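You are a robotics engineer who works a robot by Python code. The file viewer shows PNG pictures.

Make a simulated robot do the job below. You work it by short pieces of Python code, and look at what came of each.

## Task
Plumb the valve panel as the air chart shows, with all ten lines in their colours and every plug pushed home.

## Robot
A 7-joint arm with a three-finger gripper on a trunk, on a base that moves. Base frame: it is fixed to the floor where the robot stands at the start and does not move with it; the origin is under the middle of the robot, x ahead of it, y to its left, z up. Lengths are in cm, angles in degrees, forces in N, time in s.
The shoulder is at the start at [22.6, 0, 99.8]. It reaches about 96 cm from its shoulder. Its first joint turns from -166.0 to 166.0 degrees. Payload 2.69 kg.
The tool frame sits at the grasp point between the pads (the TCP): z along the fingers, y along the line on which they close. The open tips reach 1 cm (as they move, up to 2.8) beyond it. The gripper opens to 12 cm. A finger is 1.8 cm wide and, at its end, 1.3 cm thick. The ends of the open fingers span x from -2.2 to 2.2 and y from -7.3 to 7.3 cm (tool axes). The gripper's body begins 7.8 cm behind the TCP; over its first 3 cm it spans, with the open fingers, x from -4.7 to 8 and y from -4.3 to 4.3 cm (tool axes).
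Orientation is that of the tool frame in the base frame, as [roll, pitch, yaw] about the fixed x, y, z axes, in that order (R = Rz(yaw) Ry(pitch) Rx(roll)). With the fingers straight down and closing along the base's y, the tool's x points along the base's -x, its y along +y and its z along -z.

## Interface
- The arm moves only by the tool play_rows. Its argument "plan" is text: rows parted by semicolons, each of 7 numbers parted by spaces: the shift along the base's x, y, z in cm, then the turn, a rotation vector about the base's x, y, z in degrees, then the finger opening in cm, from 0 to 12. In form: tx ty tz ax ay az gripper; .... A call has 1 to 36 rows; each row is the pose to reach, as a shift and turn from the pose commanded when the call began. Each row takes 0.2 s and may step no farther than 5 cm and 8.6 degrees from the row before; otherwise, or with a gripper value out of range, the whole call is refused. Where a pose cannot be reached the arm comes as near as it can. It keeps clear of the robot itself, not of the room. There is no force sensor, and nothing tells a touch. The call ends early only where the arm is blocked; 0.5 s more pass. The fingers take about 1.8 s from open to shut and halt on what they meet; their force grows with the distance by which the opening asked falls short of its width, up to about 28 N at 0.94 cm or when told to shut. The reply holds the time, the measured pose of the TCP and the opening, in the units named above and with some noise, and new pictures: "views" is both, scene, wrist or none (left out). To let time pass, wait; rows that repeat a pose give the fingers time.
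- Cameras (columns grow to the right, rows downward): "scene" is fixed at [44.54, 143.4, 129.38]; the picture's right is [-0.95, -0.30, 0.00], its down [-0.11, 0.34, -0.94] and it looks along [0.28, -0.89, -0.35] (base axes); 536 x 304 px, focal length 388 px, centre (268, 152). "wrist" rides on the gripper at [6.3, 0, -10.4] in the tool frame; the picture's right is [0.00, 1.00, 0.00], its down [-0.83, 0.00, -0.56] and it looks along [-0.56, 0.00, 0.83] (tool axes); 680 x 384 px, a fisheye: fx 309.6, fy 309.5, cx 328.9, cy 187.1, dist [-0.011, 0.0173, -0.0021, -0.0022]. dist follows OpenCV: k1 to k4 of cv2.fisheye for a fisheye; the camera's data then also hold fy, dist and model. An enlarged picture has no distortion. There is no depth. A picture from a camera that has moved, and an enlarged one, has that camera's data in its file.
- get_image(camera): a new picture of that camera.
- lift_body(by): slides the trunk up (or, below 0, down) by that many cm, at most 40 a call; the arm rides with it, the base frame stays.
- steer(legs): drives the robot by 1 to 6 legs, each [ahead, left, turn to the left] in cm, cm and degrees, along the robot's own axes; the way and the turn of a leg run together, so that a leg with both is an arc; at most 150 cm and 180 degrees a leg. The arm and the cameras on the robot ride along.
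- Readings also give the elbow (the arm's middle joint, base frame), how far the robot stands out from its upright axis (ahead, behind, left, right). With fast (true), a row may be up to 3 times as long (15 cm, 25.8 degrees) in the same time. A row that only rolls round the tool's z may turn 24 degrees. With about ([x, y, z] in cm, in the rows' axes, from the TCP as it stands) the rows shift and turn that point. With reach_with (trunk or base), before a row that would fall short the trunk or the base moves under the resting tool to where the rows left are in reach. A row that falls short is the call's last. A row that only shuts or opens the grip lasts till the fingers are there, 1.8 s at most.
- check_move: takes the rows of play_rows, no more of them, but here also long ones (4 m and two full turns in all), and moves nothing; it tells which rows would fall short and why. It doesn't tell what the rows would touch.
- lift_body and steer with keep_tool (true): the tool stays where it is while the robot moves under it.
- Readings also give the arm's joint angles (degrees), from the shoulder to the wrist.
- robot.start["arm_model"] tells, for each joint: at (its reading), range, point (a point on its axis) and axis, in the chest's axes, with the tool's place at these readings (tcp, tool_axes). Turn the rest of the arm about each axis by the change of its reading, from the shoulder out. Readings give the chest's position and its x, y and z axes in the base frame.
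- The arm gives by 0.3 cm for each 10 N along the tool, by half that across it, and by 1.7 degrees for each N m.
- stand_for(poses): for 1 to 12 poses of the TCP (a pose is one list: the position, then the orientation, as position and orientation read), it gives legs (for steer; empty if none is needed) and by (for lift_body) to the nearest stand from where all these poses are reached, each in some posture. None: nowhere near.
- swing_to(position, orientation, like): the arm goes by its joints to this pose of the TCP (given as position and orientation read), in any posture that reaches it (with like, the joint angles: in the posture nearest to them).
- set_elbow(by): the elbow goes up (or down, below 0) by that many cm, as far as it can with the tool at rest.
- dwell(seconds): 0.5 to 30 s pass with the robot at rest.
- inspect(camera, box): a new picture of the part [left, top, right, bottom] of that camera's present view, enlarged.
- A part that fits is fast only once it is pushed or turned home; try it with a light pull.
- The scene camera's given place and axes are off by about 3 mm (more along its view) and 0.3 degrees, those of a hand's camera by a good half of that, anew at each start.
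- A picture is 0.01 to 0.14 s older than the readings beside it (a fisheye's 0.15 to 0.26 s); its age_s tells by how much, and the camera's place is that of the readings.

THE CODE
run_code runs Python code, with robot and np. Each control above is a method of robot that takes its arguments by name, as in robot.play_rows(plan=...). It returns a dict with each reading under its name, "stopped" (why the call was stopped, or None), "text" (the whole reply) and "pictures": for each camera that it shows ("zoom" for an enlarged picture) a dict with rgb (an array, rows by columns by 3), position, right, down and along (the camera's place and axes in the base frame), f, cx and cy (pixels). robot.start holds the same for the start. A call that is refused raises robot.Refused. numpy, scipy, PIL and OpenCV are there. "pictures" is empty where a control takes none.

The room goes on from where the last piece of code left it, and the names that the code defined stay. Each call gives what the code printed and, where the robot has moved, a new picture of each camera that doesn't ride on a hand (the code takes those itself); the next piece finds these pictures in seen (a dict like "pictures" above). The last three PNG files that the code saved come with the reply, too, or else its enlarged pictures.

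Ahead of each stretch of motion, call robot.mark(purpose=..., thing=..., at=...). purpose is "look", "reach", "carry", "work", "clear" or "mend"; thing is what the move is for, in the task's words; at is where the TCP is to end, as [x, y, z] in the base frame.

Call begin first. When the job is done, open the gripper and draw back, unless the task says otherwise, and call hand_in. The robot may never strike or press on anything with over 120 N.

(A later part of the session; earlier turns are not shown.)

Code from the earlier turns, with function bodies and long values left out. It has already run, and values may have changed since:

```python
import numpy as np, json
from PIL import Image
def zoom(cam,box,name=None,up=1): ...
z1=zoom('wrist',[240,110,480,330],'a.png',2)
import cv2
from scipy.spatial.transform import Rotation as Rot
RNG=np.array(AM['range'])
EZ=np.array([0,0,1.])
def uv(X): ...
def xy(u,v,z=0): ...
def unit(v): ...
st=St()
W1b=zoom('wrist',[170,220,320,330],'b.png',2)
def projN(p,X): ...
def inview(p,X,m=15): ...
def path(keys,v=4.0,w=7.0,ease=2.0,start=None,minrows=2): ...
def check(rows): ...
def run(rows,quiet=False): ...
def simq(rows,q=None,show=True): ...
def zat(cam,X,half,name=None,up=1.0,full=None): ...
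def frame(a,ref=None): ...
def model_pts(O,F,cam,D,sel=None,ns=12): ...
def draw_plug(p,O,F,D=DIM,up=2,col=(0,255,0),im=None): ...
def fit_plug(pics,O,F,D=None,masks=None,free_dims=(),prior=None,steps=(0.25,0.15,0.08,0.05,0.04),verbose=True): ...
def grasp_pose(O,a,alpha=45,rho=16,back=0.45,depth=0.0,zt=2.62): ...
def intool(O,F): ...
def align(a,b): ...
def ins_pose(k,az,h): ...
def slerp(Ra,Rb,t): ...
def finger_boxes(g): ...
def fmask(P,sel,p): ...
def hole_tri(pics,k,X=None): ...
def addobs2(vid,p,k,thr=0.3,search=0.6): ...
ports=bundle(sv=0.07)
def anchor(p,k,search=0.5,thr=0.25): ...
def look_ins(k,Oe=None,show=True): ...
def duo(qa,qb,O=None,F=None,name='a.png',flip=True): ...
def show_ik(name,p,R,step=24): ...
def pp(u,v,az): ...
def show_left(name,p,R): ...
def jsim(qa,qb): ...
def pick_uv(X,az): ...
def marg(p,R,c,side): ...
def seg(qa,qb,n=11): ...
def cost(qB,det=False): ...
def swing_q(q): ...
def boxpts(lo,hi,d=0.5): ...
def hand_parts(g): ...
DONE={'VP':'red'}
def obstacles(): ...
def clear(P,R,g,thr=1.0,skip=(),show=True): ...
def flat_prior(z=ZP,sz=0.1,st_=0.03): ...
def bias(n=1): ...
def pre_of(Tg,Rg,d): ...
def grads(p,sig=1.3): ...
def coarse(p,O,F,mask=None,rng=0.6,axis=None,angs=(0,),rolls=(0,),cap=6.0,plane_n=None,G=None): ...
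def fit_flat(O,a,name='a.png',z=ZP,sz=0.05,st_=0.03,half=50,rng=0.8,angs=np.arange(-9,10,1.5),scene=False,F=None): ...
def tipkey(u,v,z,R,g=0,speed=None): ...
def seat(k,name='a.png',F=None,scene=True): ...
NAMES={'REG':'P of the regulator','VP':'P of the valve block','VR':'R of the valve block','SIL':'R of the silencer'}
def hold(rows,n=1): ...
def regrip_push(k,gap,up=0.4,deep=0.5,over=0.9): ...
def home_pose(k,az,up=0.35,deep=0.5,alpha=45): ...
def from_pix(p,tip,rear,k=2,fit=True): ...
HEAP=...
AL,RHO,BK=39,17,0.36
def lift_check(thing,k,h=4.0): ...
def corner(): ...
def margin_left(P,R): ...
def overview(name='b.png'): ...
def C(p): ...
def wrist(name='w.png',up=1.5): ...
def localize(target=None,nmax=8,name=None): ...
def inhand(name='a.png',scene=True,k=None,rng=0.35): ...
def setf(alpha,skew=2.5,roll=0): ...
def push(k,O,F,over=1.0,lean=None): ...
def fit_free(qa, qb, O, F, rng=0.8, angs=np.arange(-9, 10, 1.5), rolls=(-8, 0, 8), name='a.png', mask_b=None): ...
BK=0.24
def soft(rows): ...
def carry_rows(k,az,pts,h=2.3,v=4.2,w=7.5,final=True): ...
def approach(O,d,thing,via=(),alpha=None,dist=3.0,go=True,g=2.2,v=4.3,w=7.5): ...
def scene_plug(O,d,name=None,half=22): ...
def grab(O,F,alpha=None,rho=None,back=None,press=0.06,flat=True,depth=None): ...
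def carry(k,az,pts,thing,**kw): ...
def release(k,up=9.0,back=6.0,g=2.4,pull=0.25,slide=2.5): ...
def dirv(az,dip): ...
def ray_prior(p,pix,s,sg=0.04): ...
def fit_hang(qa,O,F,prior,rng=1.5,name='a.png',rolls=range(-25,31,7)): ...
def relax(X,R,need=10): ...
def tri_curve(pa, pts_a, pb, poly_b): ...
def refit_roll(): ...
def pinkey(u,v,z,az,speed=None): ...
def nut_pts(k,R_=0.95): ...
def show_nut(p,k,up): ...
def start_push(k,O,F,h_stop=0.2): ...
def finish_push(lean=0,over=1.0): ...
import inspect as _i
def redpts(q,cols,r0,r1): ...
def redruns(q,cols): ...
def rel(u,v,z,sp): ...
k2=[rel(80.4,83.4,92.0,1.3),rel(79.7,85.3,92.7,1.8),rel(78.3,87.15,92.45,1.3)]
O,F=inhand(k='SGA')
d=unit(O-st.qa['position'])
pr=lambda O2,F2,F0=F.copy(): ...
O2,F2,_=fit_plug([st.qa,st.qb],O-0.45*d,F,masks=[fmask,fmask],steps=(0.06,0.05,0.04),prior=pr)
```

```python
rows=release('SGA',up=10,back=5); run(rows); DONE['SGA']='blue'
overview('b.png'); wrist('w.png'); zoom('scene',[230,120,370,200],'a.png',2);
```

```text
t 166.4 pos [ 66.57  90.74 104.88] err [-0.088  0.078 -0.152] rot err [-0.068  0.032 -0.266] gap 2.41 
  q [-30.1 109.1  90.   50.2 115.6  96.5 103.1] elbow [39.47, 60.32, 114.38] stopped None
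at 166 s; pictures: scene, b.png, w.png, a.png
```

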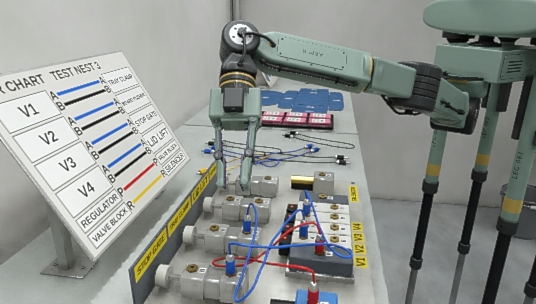

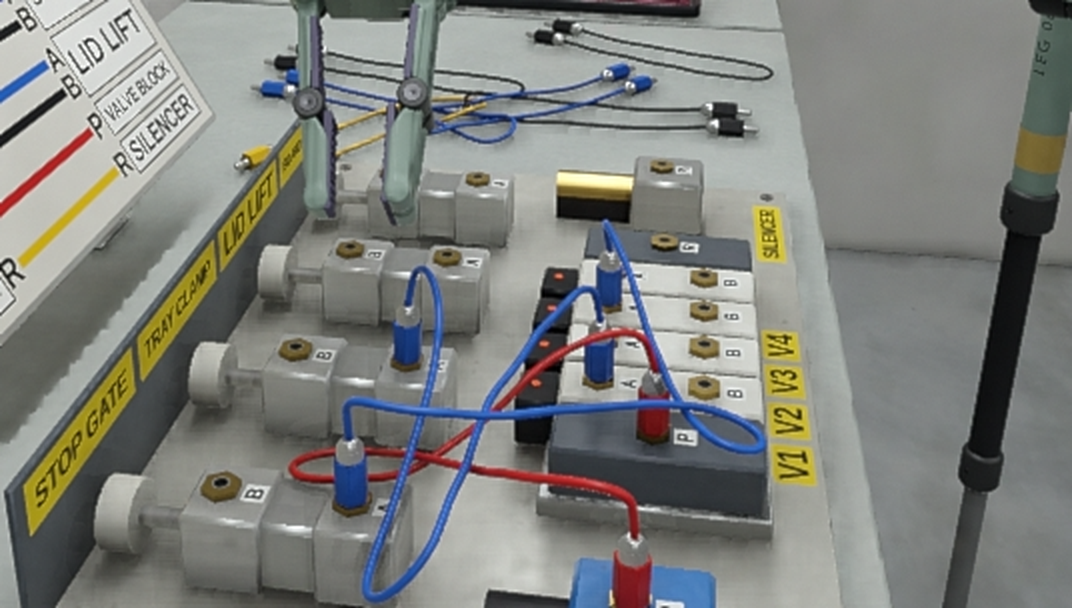

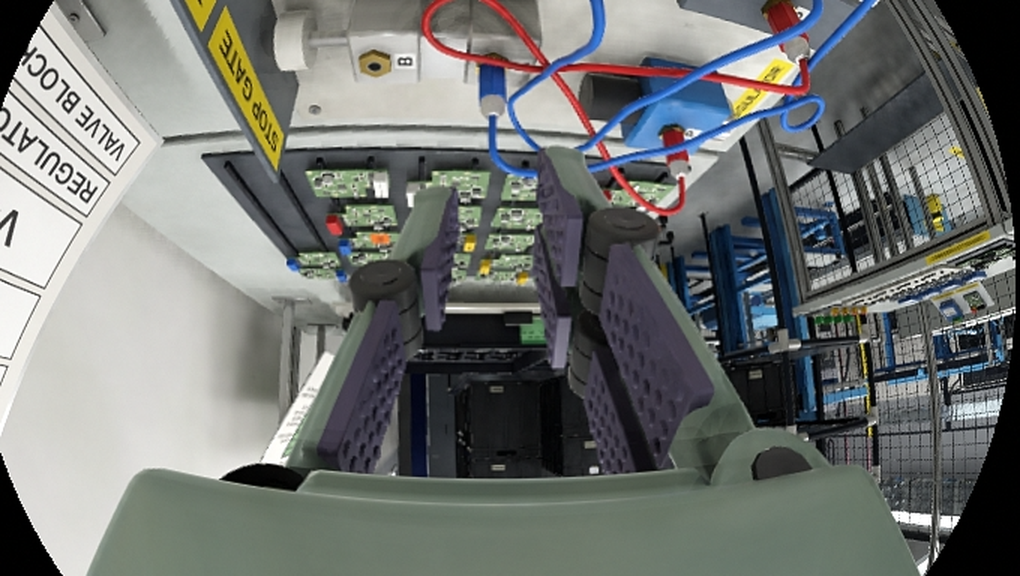

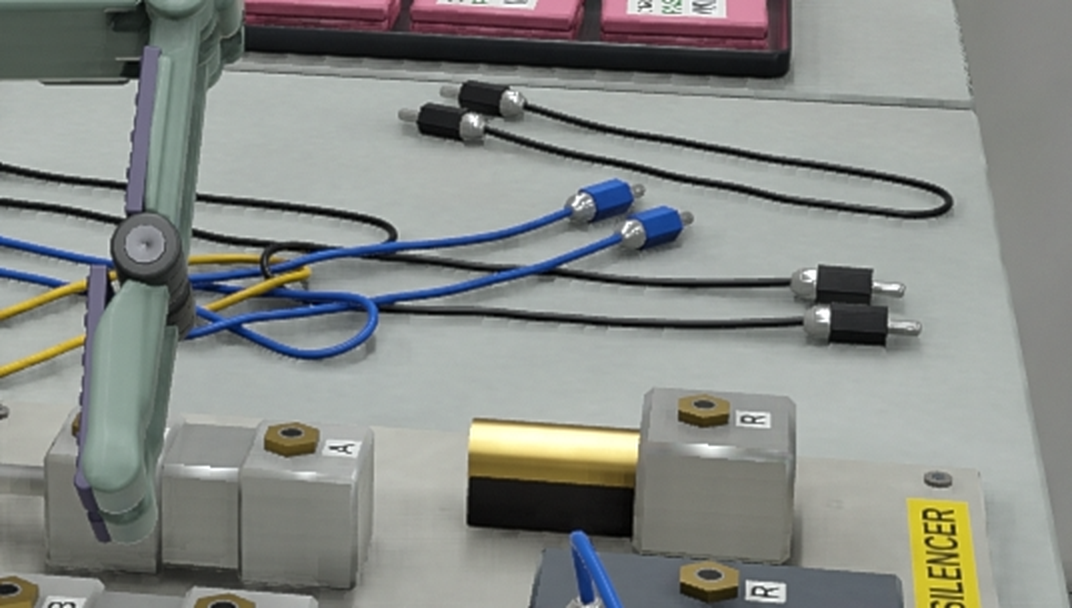

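```python
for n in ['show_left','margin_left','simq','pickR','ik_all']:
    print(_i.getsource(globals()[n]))
print(list(HEAP))
for n,(O,d) in HEAP.items():
    if n[:4] in('bluD','bluF','blkL','blkF','blk1','yel1','yel2') and not n.startswith('bluFF'):
        T,R=grasp_pose(O,d,alpha=AL,rho=RHO,back=BK); print(n,np.round(uv(O),1),'margin',round(margin_left(T,R),1))
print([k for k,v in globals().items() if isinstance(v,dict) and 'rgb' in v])
```

```text
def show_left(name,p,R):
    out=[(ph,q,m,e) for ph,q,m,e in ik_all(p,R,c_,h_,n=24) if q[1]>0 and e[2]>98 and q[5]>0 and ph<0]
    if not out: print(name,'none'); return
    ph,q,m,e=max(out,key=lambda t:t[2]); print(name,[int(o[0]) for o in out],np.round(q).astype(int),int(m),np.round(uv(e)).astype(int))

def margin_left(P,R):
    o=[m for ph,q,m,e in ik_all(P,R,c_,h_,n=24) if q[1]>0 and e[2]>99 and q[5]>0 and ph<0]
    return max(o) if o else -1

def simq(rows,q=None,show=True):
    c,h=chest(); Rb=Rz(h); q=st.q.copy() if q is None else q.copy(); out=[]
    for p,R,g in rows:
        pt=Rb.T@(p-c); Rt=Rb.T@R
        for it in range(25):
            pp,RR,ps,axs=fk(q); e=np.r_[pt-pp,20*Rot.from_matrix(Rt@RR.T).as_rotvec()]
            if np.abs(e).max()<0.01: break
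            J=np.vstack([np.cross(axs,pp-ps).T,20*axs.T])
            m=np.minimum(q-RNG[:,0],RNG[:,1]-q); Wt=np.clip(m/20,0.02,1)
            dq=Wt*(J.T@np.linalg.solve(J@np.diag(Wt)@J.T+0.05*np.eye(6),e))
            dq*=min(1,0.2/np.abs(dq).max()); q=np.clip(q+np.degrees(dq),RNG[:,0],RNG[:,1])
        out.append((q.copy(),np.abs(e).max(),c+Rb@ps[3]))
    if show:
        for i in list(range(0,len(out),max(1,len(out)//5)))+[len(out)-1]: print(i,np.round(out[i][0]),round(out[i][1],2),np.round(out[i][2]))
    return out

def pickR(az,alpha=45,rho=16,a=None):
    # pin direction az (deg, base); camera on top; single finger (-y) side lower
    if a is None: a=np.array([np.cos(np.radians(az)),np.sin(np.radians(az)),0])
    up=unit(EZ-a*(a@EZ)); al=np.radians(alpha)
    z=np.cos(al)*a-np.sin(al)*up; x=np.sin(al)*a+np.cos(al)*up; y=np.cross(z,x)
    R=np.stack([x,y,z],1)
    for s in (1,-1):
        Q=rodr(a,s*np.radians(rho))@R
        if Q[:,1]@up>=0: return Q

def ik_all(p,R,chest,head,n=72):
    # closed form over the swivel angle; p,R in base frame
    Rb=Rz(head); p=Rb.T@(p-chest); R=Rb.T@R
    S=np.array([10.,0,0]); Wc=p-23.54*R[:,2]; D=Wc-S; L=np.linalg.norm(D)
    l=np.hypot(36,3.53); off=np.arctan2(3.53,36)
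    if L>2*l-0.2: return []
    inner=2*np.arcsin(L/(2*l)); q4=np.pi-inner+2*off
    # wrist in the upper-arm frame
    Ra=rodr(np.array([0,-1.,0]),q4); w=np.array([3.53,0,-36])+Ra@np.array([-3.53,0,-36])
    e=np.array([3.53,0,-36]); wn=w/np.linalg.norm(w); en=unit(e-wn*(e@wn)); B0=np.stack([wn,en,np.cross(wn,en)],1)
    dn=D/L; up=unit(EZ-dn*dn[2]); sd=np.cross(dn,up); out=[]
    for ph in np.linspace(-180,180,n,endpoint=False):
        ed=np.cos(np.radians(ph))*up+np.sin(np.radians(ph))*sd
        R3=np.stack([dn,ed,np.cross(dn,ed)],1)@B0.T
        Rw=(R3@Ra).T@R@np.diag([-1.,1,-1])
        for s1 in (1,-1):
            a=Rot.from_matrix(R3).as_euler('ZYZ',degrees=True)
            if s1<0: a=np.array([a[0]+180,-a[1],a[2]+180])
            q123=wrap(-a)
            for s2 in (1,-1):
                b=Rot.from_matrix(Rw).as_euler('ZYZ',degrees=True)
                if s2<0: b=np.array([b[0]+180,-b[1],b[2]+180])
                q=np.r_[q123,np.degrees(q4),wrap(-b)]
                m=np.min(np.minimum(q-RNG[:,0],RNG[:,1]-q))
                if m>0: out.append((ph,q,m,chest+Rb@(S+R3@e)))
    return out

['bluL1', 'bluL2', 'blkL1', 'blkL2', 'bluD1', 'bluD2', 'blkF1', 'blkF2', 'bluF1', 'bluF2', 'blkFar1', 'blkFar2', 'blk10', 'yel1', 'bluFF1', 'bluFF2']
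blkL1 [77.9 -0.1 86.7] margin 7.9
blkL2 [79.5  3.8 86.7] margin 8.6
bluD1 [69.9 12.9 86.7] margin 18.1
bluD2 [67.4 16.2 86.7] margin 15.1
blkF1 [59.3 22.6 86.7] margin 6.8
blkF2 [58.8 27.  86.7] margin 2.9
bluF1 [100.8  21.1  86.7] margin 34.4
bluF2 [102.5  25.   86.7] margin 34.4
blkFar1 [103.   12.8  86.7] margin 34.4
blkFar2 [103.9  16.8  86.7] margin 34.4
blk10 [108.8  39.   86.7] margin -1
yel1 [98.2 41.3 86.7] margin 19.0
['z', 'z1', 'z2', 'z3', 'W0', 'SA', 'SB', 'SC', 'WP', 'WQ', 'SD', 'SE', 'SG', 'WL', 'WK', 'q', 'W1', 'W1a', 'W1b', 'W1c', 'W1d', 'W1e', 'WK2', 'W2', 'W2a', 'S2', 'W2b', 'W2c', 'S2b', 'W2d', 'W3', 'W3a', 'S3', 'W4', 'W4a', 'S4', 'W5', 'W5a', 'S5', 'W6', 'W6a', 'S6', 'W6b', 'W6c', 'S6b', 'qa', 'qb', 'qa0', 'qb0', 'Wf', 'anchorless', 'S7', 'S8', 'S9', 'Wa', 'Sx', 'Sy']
at 166 s; pictures: none, as the robot has not moved
```

```python
X=xy(85,27,86.5)
for k,v in list(globals().items()):
    if isinstance(v,dict) and 'rgb' in v and 'position' in v:
        try:
            if inview(v,X,5): print(k,v['rgb'].shape,'px/cm',round(v['f']/np.linalg.norm(X-v['position']),1),np.round(uv(v['position'])),np.round(projN(v,X)))
        except Exception as e: print(k,e)
```

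```text
z1 (680, 680, 3) px/cm 12.7 [ 40.  18. 125.] [443. 426.]
z3 (680, 680, 3) px/cm 2.7 [ 40.  18. 125.] [382. 379.]
W0 (680, 680, 3) px/cm 12.7 [ 40.  18. 125.] [443. 426.]
SB (304, 536, 3) px/cm 18.2 [ 65. 135. 129.] [460. 198.]
SE (304, 536, 3) px/cm 8.4 [ 65. 135. 129.] [254. 160.]
W1 (384, 680, 3) px/cm 4.8 [ 44.  51. 129.] [205. 241.]
W1b (680, 680, 3) px/cm 18.1 [ 44.  51. 129.] [217. 172.]
W6 (384, 680, 3) px/cm 4.8 [ 51.  80. 100.] [ 36. 134.]
S6b (304, 536, 3) px/cm 10.0 [ 65. 135. 129.] [85. 48.]
Sx (304, 536, 3) px/cm 5.6 [ 65. 135. 130.] [222.  56.]
at 166 s; pictures: none, as the robot has not moved
```

```python
O,d=HEAP['bluF2']; Tg,Rg=grasp_pose(O,d,alpha=AL,rho=RHO,back=BK)
keys=[(xy(80,62,110),slerp(st.CR,Rg,0.42),2.2),(xy(85,36,104),slerp(st.CR,Rg,0.92),2.2)]
rows=soft(path(keys,v=4.3,w=7.8,ease=2.2)); ok=check(rows); o=simq(rows)
bad={}
for p,R,g_ in rows[2::2]: bad.update(clear(p,R,g_,thr=0.6,show=False))
print(bad, np.degrees(Rot.from_matrix(Rg@st.CR.T).magnitude()))
if ok and not bad:
    robot.mark(purpose='reach',thing='blue line plug',at=[float(x) for x in Tg]); run(rows)
    Wf=wrist('w.png'); zat('wrist',xy(84,26,86.5),110,'a.png',1.5,Wf); zoom('scene',[190,125,330,204],'b.png',2)
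```

```text
21 rows: every row is in reach
0 [-29. 109.  89.  49. 115.  98. 102.] 0.01 [ 40.  60. 115.]
4 [-29. 112.  79.  47. 102. 109.  82.] 0.0 [ 40.  59. 117.]
8 [-35. 107.  65.  64.  88. 110.  45.] 0.0 [ 37.  61. 115.]
12 [-38.  94.  53.  88.  86. 100.   6.] 0.0 [ 35.  64. 107.]
16 [-37.  82.  55. 111.  99.  83. -30.] 0.0 [ 35.  64. 100.]
20 [-37.  81.  55. 113. 101.  82. -34.] 0.0 [35. 64. 99.]
20 [-37.  81.  55. 113. 101.  82. -34.] 0.0 [35. 64. 99.]
{} 125.77603448666676
t 170.7 pos [ 78.73  48.26 104.04] err [0.018 0.037 0.04 ] rot err [ 0.23   0.13  -0.424] gap 2.2 
  q [-43.7  92.1  64.3 112.8  92.2  68.9 -34.6] elbow [31.39, 64.5, 105.86] stopped None
at 171 s; pictures: scene, w.png, a.png, b.png
```

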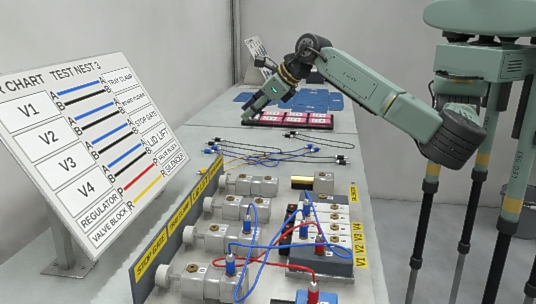

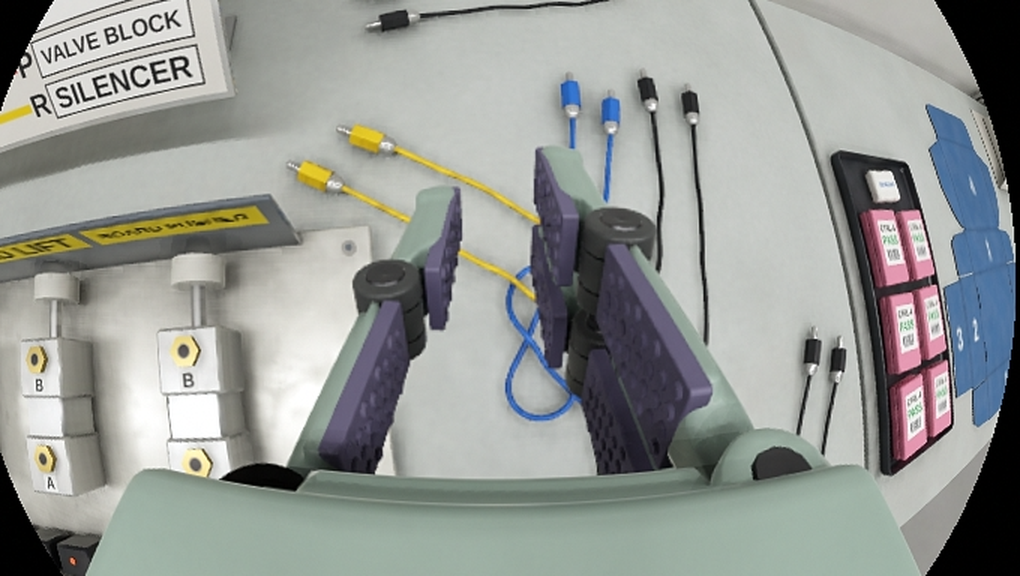

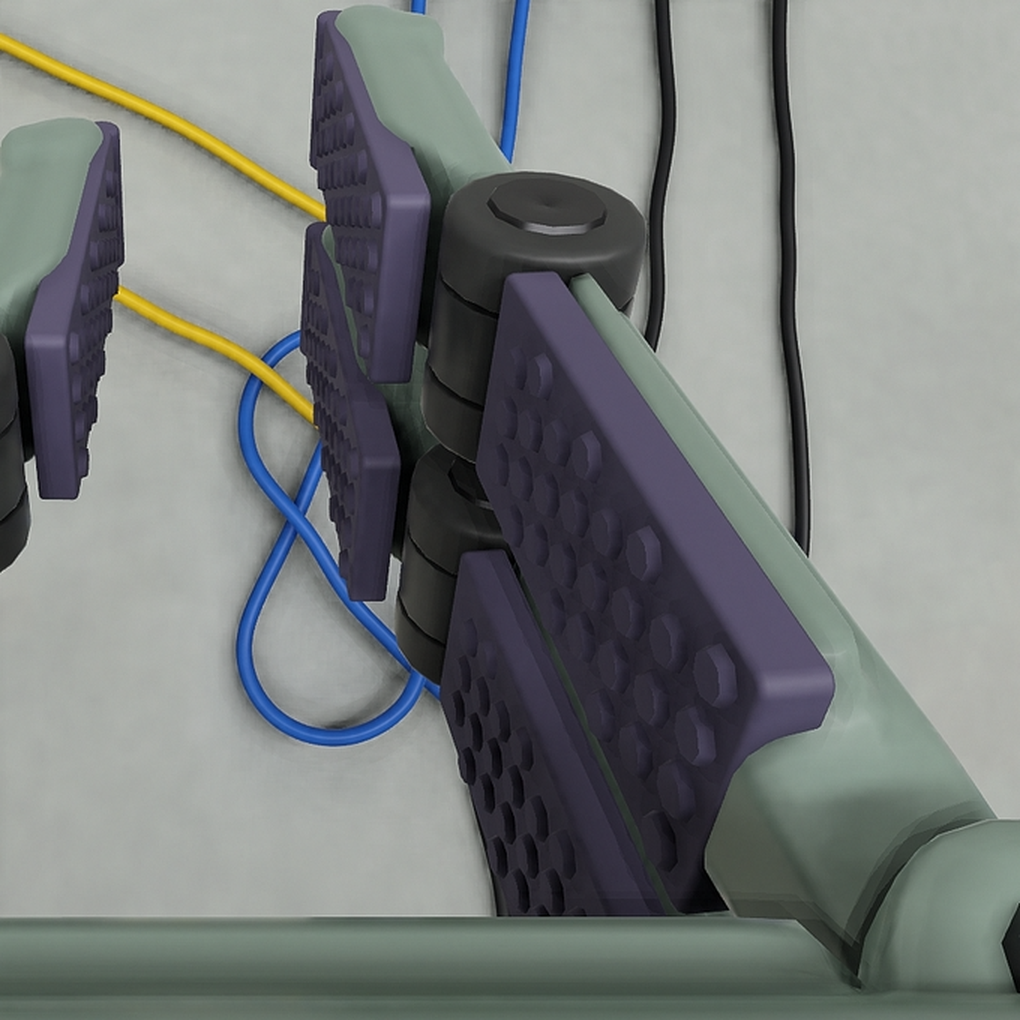

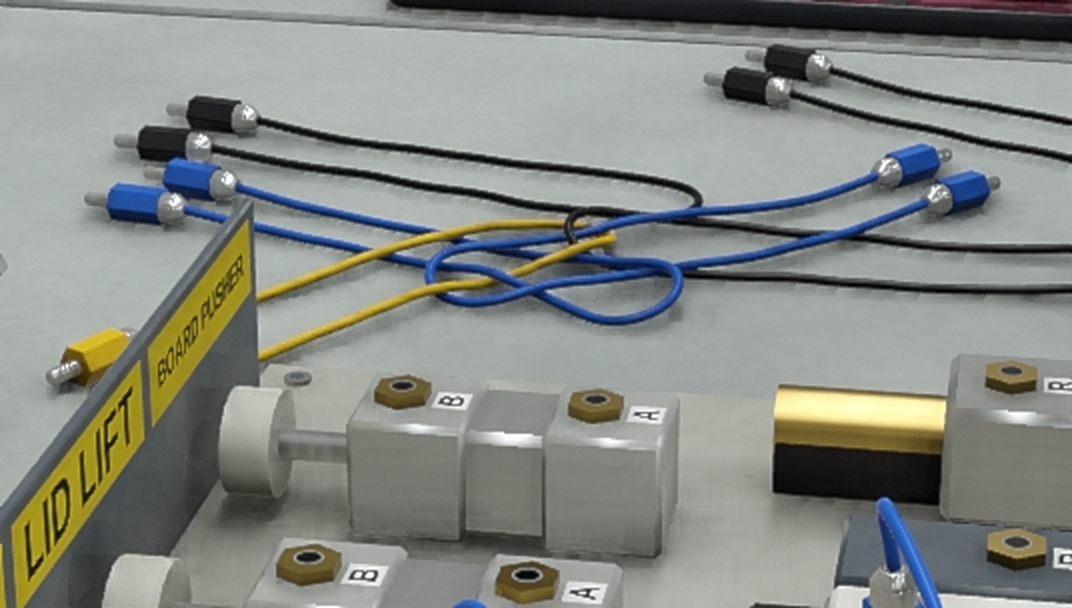

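```python
def crop(p,X,h,s):
    c=projN(p,X).astype(int); x0,y0=max(c[0]-h,0),max(c[1]-h,0); return cv2.resize(p['rgb'][y0:y0+2*h,x0:x0+2*h],(s,s),interpolation=cv2.INTER_CUBIC)
X=xy(83,26,86.5)
Image.fromarray(np.hstack([crop(z1,X,110,700),crop(W1b,X,150,700)])).save('a.png')
zat('scene',xy(83,26,86.5),26,'b.png',2);
```

```text
at 171 s; pictures: a.png, b.png
```

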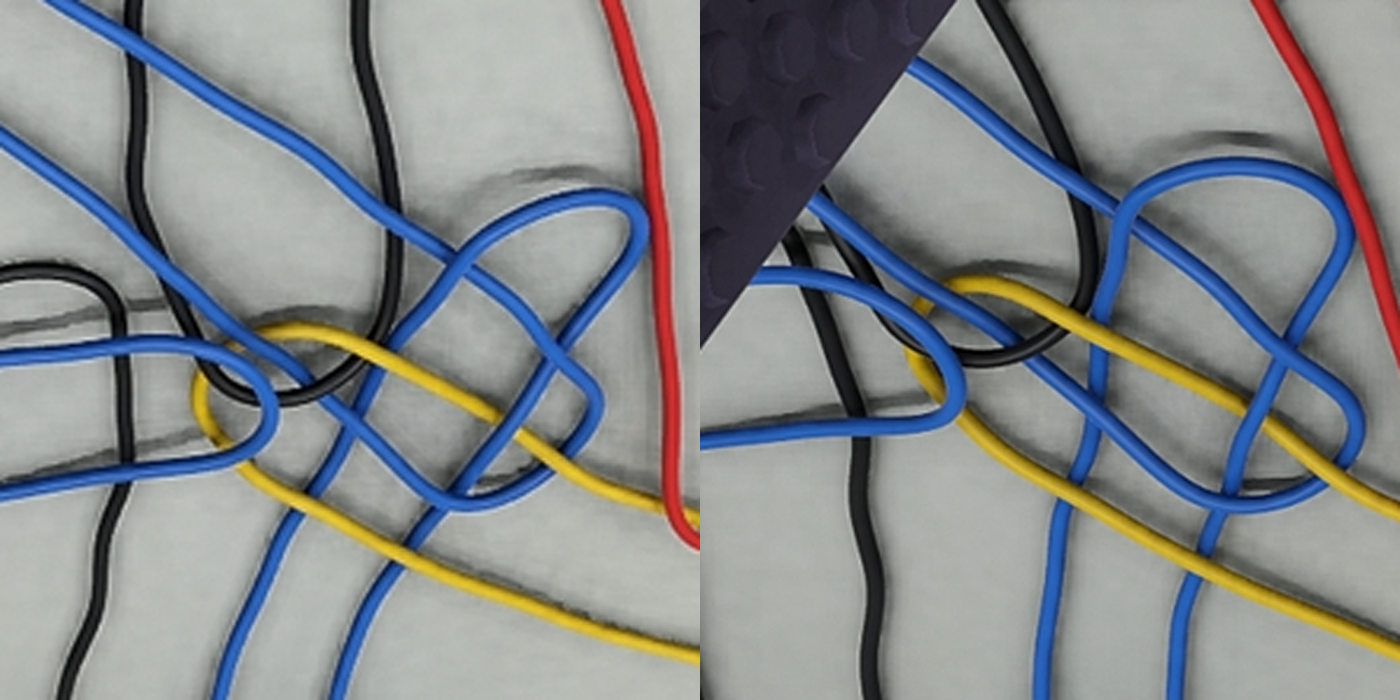

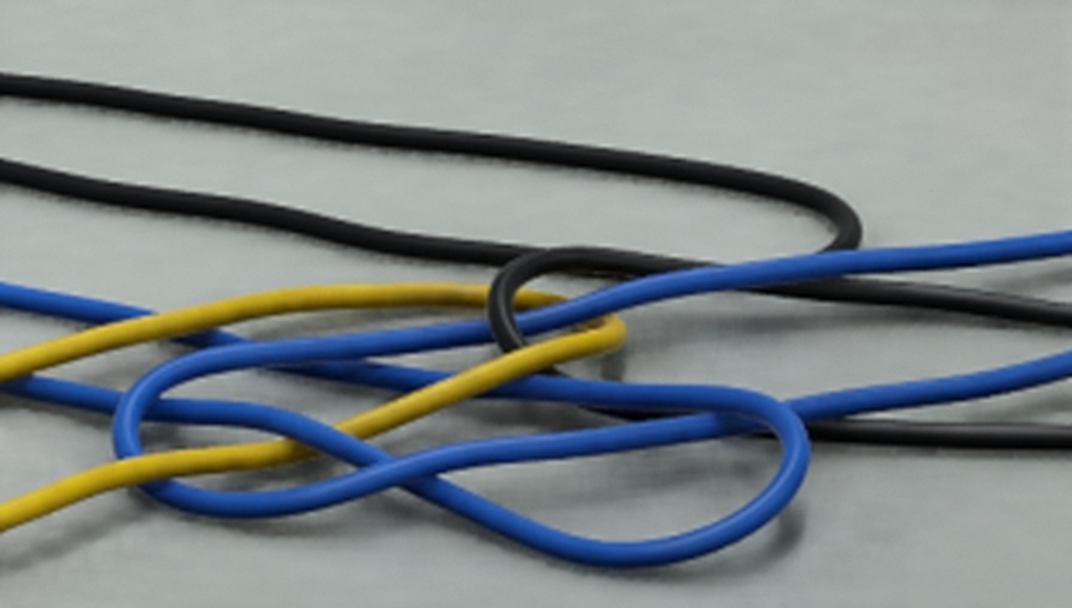

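```python
print(RNG.T)
O,d=scene_plug(*HEAP['bluD2'])
Tg,Rg=grasp_pose(O,d,alpha=AL,rho=RHO,back=BK); show_left('pick',Tg,Rg); print(np.degrees(Rot.from_matrix(Rg@st.CR.T).magnitude()))
rows,ok=approach(O,d,'blue line plug',via=[(xy(79,29,103),0.5)],dist=3,go=False); o=simq(rows)
```

```text
[[-164.  -66. -147.    2. -164. -115. -172.]
 [ 164.  124.  147.  147.  164.  115.  172.]]
scene score 0.68 (np.int64(6), 0) uv [67.356 16.596 86.72 ] az -132.3
pick [-90, -75, -60, -45] [-15 100 101  90  29  96  87] 19 [ 56  49 109]
123.55313920426822
clearance {}
24 rows: every row is in reach
elbow min z 96.3 end q [-12.  78.  72.  87.  47. 115.  66.]
0 [-44.  91.  64. 113.  91.  69. -32.] 0.0 [ 32.  65. 105.]
4 [-41.  85.  60. 105.  72.  76.  -1.] 0.0 [ 33.  64. 101.]
8 [-32.  82.  58.  95.  58.  90.  23.] 0.0 [ 38.  63. 100.]
12 [-21.  82.  59.  86.  50. 105.  41.] 0.0 [ 45.  60. 100.]
16 [-11.  85.  69.  79.  43. 115.  62.] 0.0 [ 50.  56. 101.]
20 [-12.  78.  72.  87.  47. 115.  66.] 0.01 [50. 56. 96.]
23 [-12.  78.  72.  87.  47. 115.  66.] 0.0 [49. 56. 96.]
at 171 s; pictures: scene, 518_zoom.png
```

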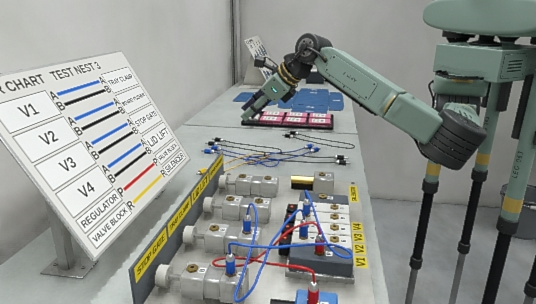

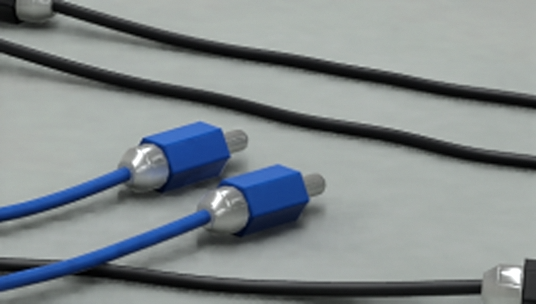

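```python
rows,ok=approach(O,d,'blue line plug',via=[(xy(79,29,103),0.5)],dist=3)
O,F=fit_flat(O,d,rng=1.2,angs=np.arange(-14,15,2)); wrist('w.png');
```

```text
clearance {}
24 rows: every row is in reach
elbow min z 96.3 end q [-12.  78.  72.  87.  47. 115.  66.]
t 175.6 pos [67.89 29.41 91.58] err [-0.04   0.027 -0.038] rot err [-0.257 -0.219  0.112] gap 2.2 
  q [-14.3  91.9  87.1  86.8  36.  105.4  76.8] elbow [48.77, 57.22, 103.81] stopped None
fit O [64.083 26.143 86.721] axis [-0.509 -0.861  0.004] q [(51, 88, 0.003)] {}
score 0.59 (np.int64(4), 0) uv [67.255 16.337 86.721] az -129.1 moved [-0.061 -0.271  0.001]
at 176 s; pictures: scene, a.png, w.png
```

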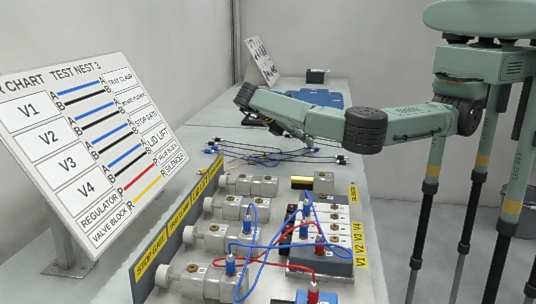

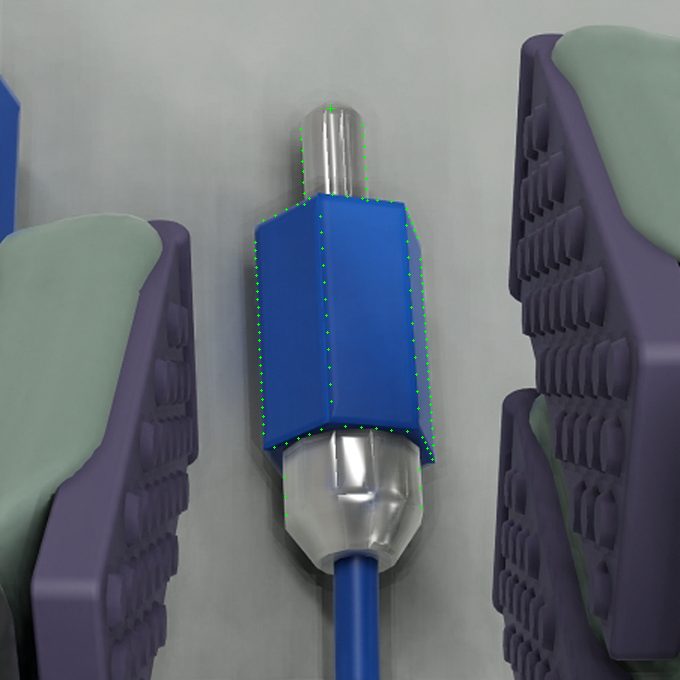

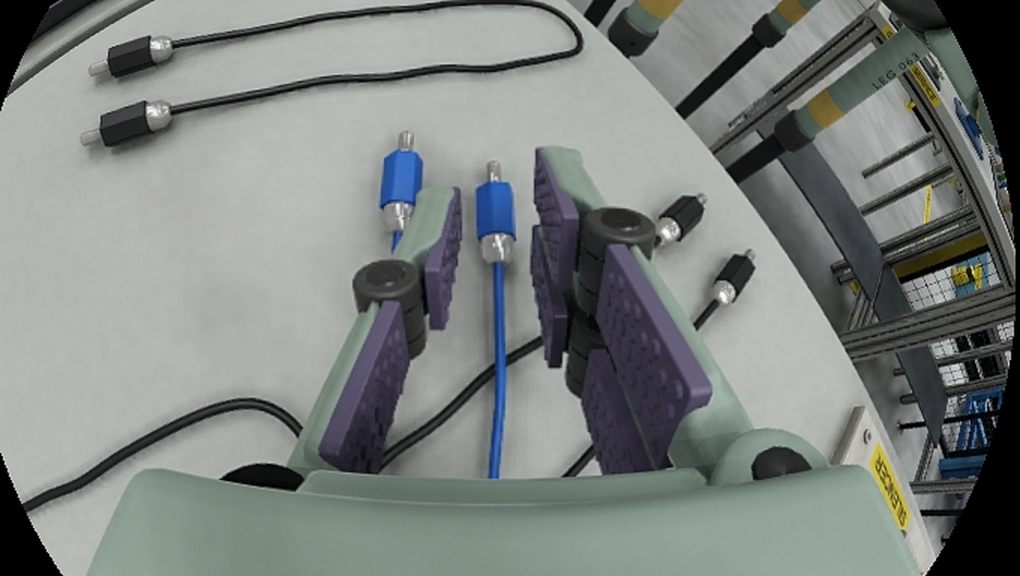

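```python
print(grab(O,F))
```

```text
clearance {}
to [66.429 28.74  89.005] depth -0.04 bias [ 0.047 -0.06  -0.033]
t 177.9 pos [66.31 28.84 89.04] err [-0.072  0.04   0.002] rot err [-0.219 -0.101 -0.317] gap 1.39 
  q [-17.7  89.6  88.5  92.4  37.7 100.7  74.9] elbow [46.98, 58.41, 102.0] stopped None
wrist score 0.63 (np.float64(-1.5), 0)
in tool: front [0.346 0.144 4.066] alpha 39.6 skew 1.7 roll 31.0
in tool: front [0.346 0.144 4.066] alpha 39.6 skew 1.7 roll 31.0
leading fingertip below the hex face by 0.28
True
at 178 s; pictures: scene, a.png
```

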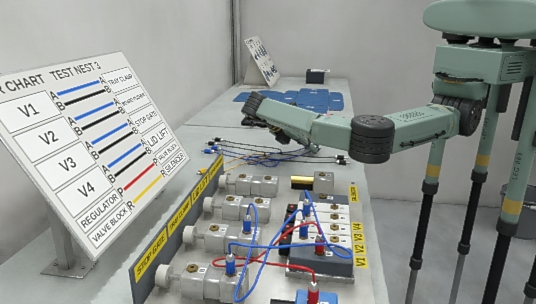

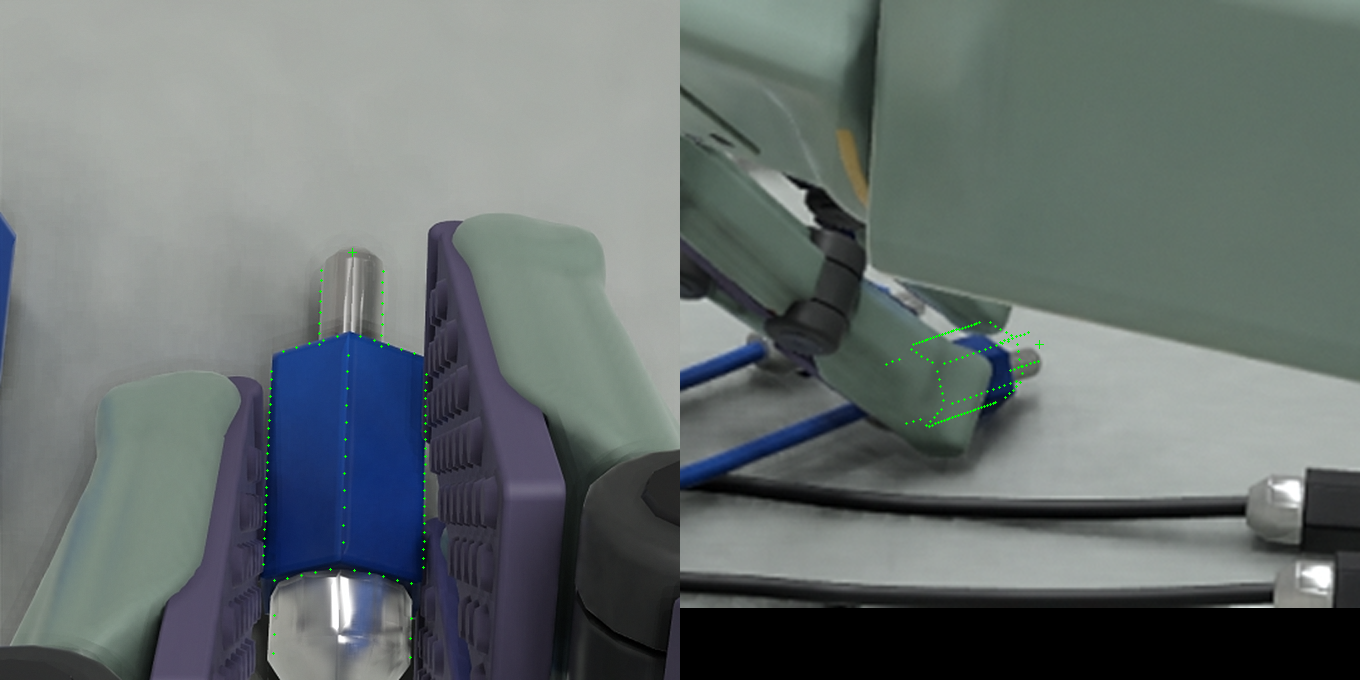

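```python
Th,Rh=ins_pose('V4A',55,2.3); print(np.degrees(Rot.from_matrix(Rh@st.CR.T).magnitude()))
for X,t in (((70,19,100),0.25),((75,24,116),0.6),((78,27,132),0.9)):
    R=relax(xy(*X),slerp(st.CR,Rh,t)); print(X,np.round(uv(R[:,2]),2),'pin',np.round(uv(R@st.f[:,2]),2)); show_left('',xy(*X)-R@st.o,R)
carry('V4A',55,[(70,19,100,0.25),(75,24,116,0.6),(78,27,132,0.9)],'blue line',final=False,go=False)
```

```text
91.59283762396515
(70, 19, 100) [-0.34 -0.3  -0.89] pin [-0.56 -0.72 -0.41]
 [-105, -90, -75] [-19 105  73  95  45 104  67] 10 [ 53  50 114]
(75, 24, 116) [ 0.63  0.11 -0.77] pin [ 0.19 -0.4  -0.9 ]
 [-90, -75] [-27 114  44 116  85 105  65] 9 [ 47  51 121]
(78, 27, 132) [ 0.96  0.24 -0.15] pin [ 0.72 -0.09 -0.69]
 [-105, -90, -75] [-29 113  37 125 122 101  85] 11 [ 47  52 120]
24 rows: every row is in reach
elbow min z 102.7 end q [-42. 123.  38. 123. 113.  88.  79.]
clearance {'finger/block': 0.22, 'finger/nutV4A': 0.7}
at 178 s; pictures: scene
```

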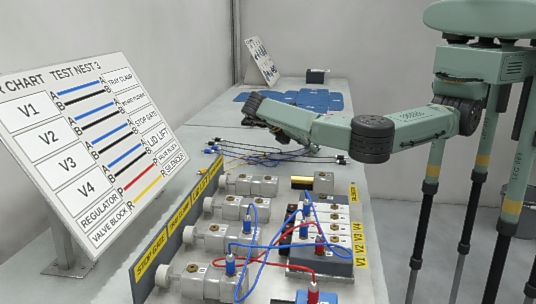

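```python
keys=[(st.CP+3.0*EZ,st.CR,0,2.5)]+[tipkey(*X,relax(xy(*X),slerp(st.CR,Rh,t))) for X,t in (((70,19,100),0.25),((75,24,116),0.6),((78,27,130),0.9))]
rows=path(keys,v=3.4,w=6.8,ease=2.2)
robot.mark(purpose='carry',thing='blue line, out of the heap, to port '+NAMES['V4A'],at=[float(x) for x in keys[-1][0]])
run(rows); zoom('scene',[120,0,440,181],'b.png',2); wrist('w.png');
```

```text
t 183.2 pos [ 69.43  36.93 130.95] err [-0.022  0.136 -0.026] rot err [ 0.11   0.12  -0.013] gap 1.39 
  q [-36.8 117.3  38.5 126.4 117.4  93.6  79.9] elbow [33.84, 58.67, 121.02] stopped None
at 184 s; pictures: scene, b.png, w.png
```

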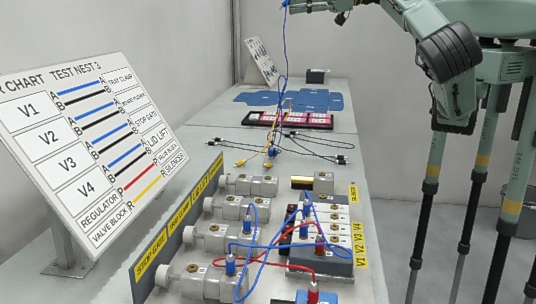

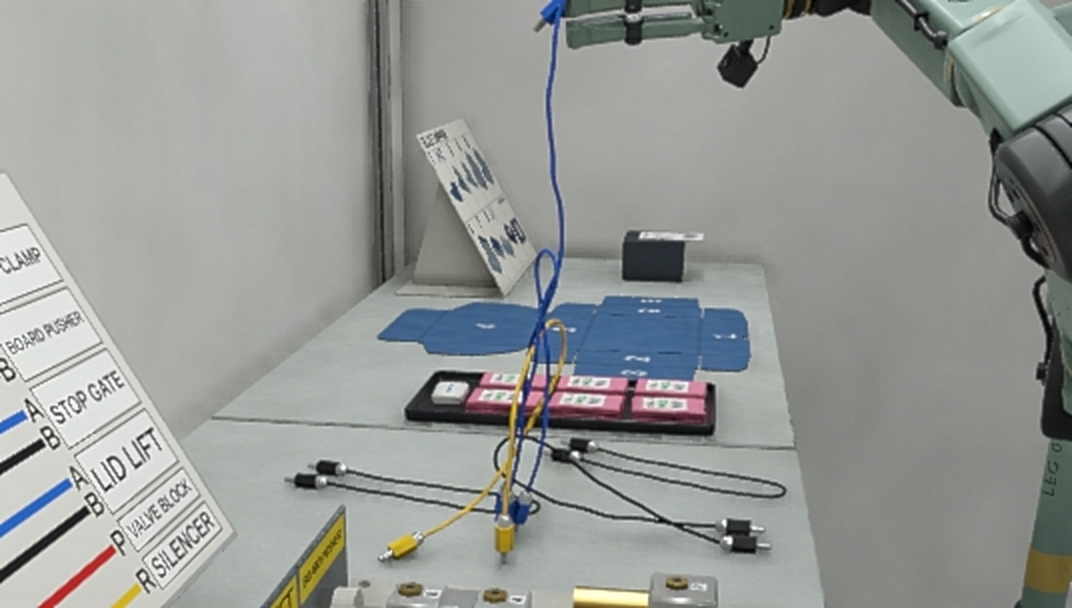

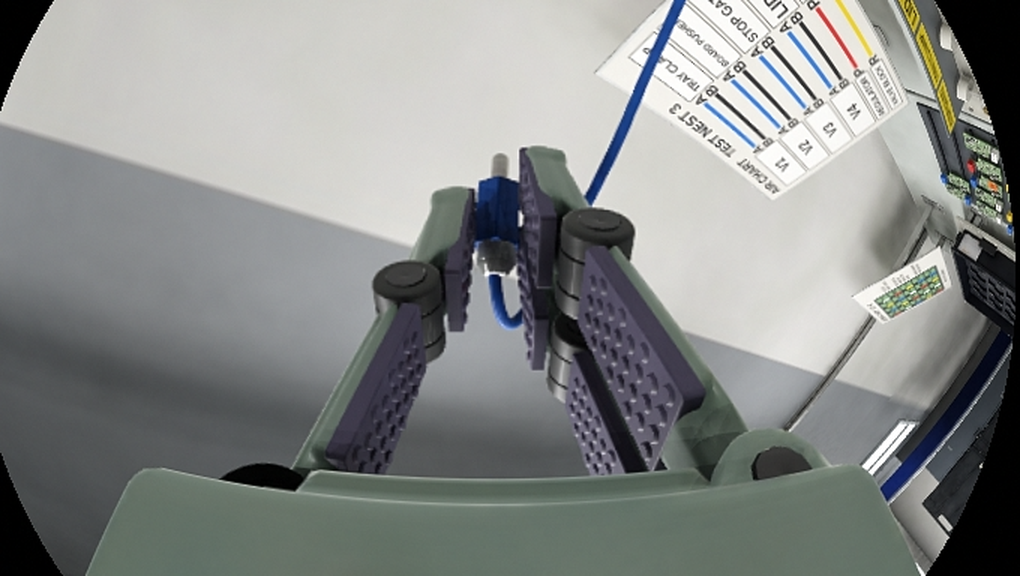

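```python
def strip(boxes,name):
    ims=[zoom('scene',b)['rgb'] for b in boxes]; Image.fromarray(np.vstack(ims)).resize((int(536*1.5),int(304*len(ims)*1.5)),Image.BICUBIC).save(name)
strip([[250,66,310,100],[250,100,310,134]],'a.png'); strip([[240,126,310,166],[230,140,300,180]],'b.png')
```

```text
at 184 s; pictures: a.png, b.png
```

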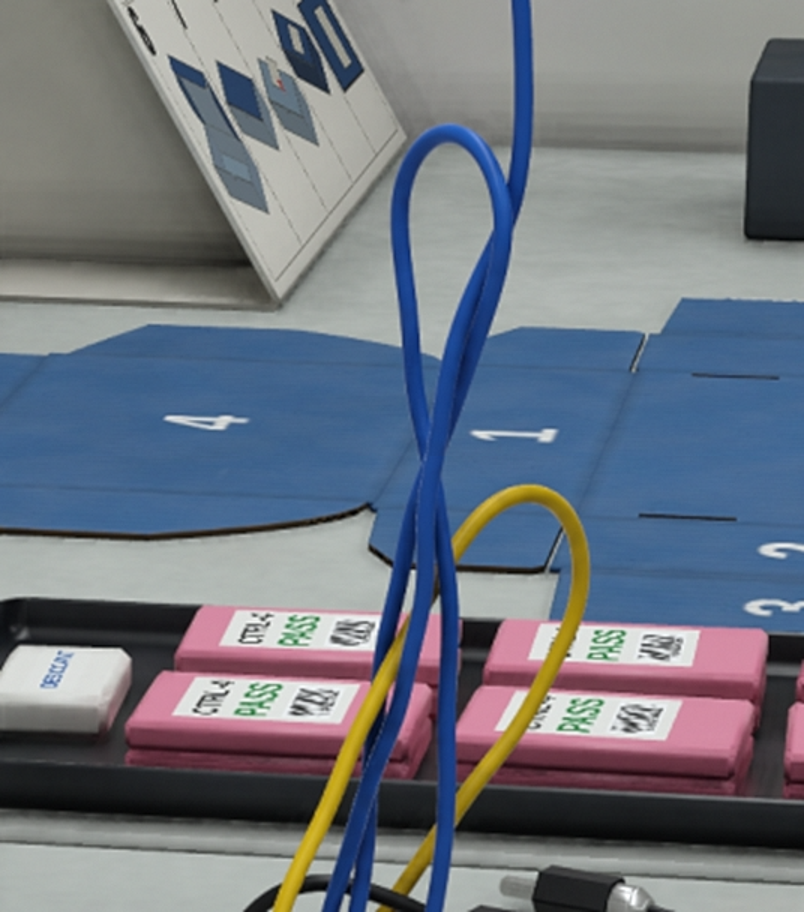

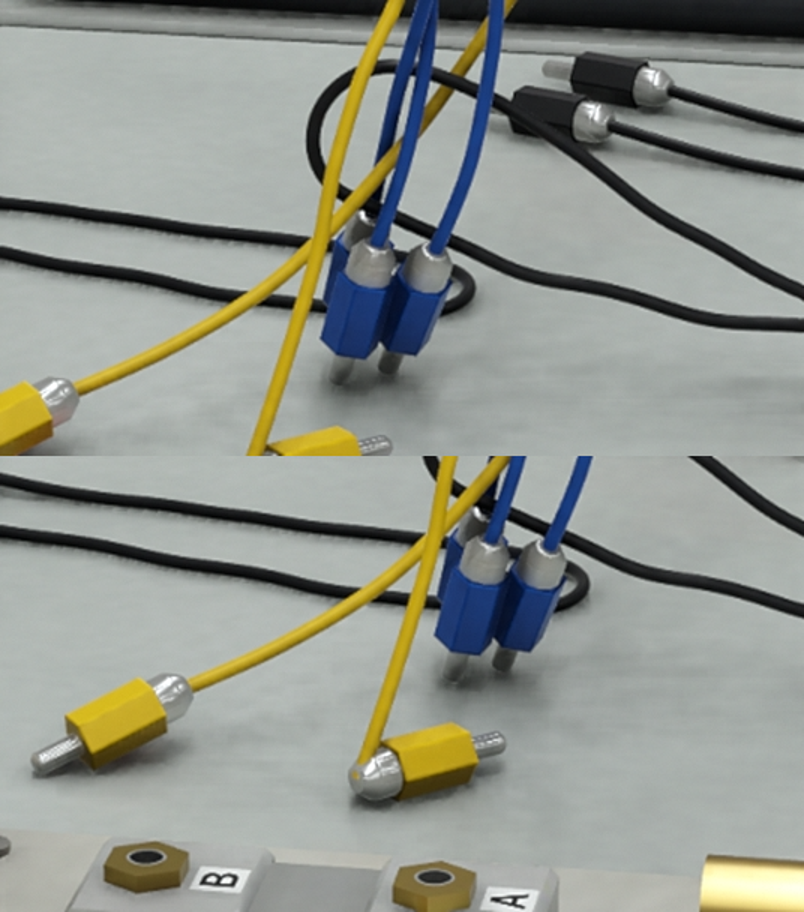

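```python
import time; time.sleep(2.0)
strip([[250,66,310,100],[250,100,310,134]],'a.png'); strip([[240,126,310,166],[230,140,300,180]],'b.png')
Wf=wrist('w.png'); print(inview(C(Wf),xy(80,28,100),1))
```

```text
False
at 184 s; pictures: a.png, b.png, w.png
```

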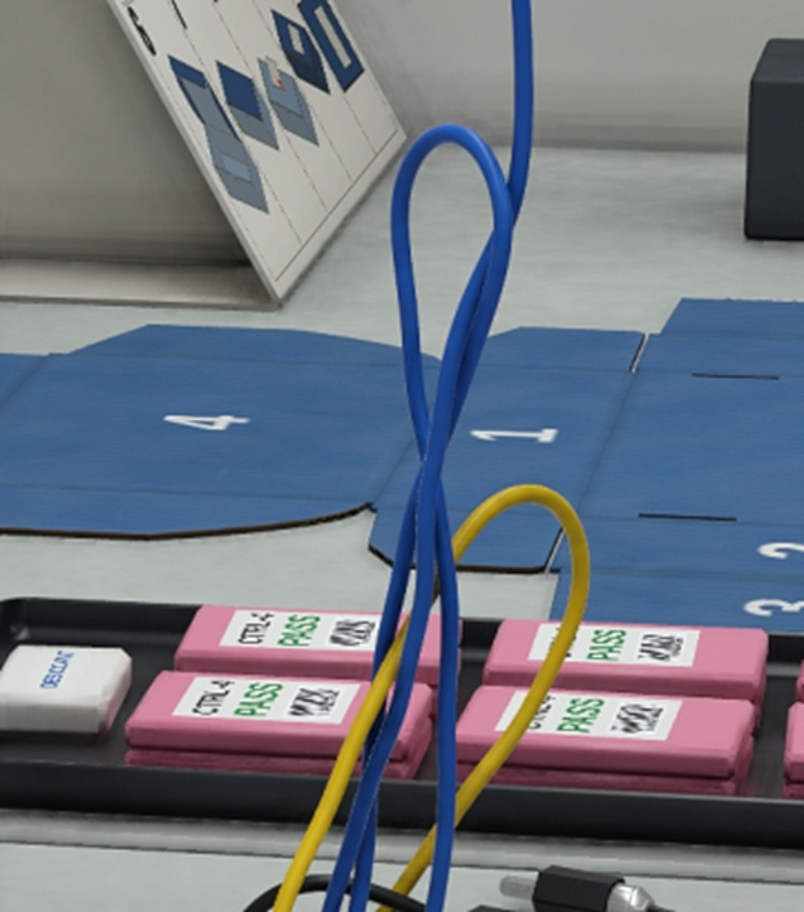

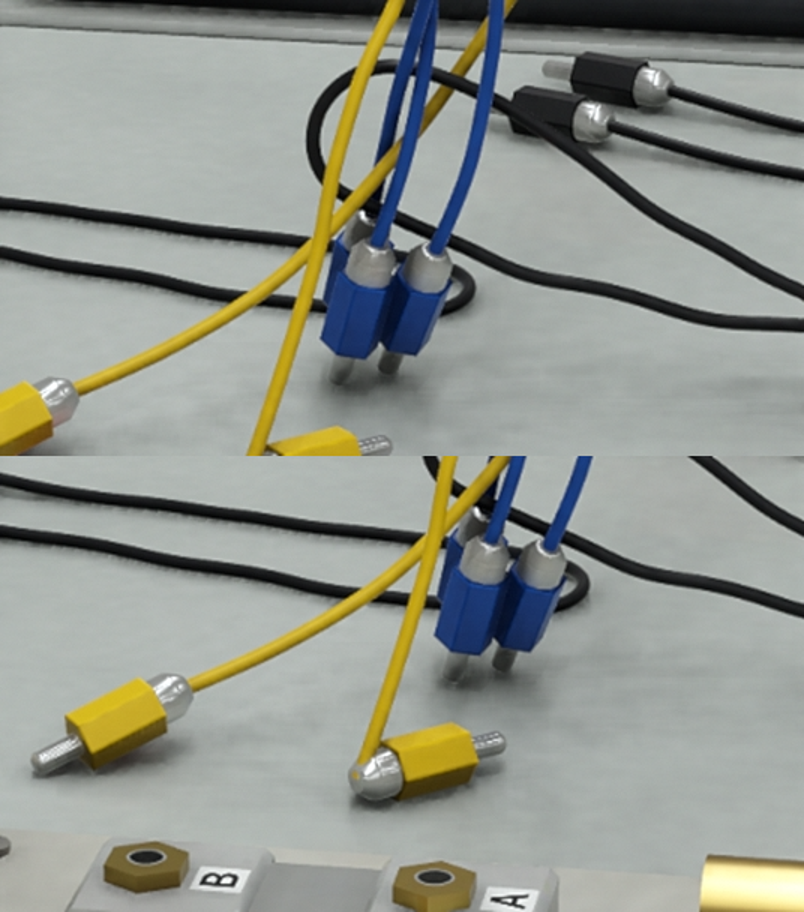

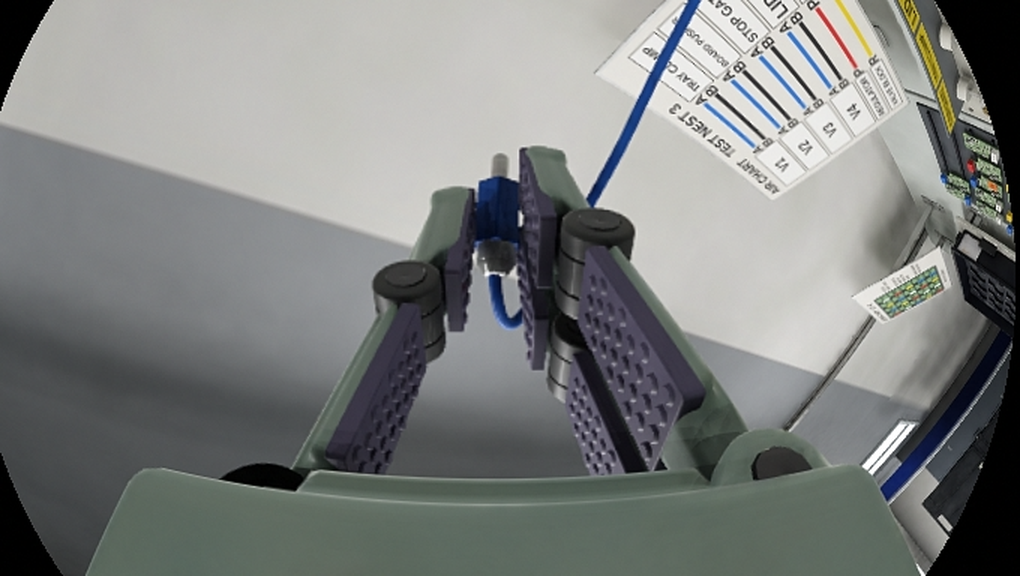

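```python
R0_=st.CR.copy(); P0=st.CP.copy()
for dz in (9,18,27): show_left(str(dz),P0+dz*EZ,R0_); print(margin_left(P0+dz*EZ,R0_))
X=st.T+st.R@st.o+9*EZ; R1=relax(X,R0_)
rows=path([(X-R1@st.o,R1,0,2.5)],ease=1.2)
if check(rows):
    robot.mark(purpose='carry',thing='blue line, out of the heap',at=[float(x) for x in rows[-1][0]]); run(rows)
    zoom('scene',[120,0,440,181],'b.png',2); strip([[245,50,325,95],[235,120,315,165]],'a.png')
```

```text
9 [-105, -90] [-27 119  33 113 119 100  91] 5 [ 46  50 124]
5.238558192884739
18 [-105] [-13 122  28  96 129 108 107] 1 [ 51  45 126]
1.7896122859605157
27 [-180] [  45  122    0   74 -153  113  161] 1 [ 58  19 126]
1.625095196789573
5 rows: every row is in reach
t 185.7 pos [ 69.41  36.98 139.53] err [-0.024  0.051 -0.064] rot err [ 0.08  -0.003  0.212] gap 1.39 
  q [-32.4 118.5  33.5 116.6 120.7  93.   89.3] elbow [35.78, 57.48, 122.1] stopped None
at 187 s; pictures: scene, b.png, a.png
```

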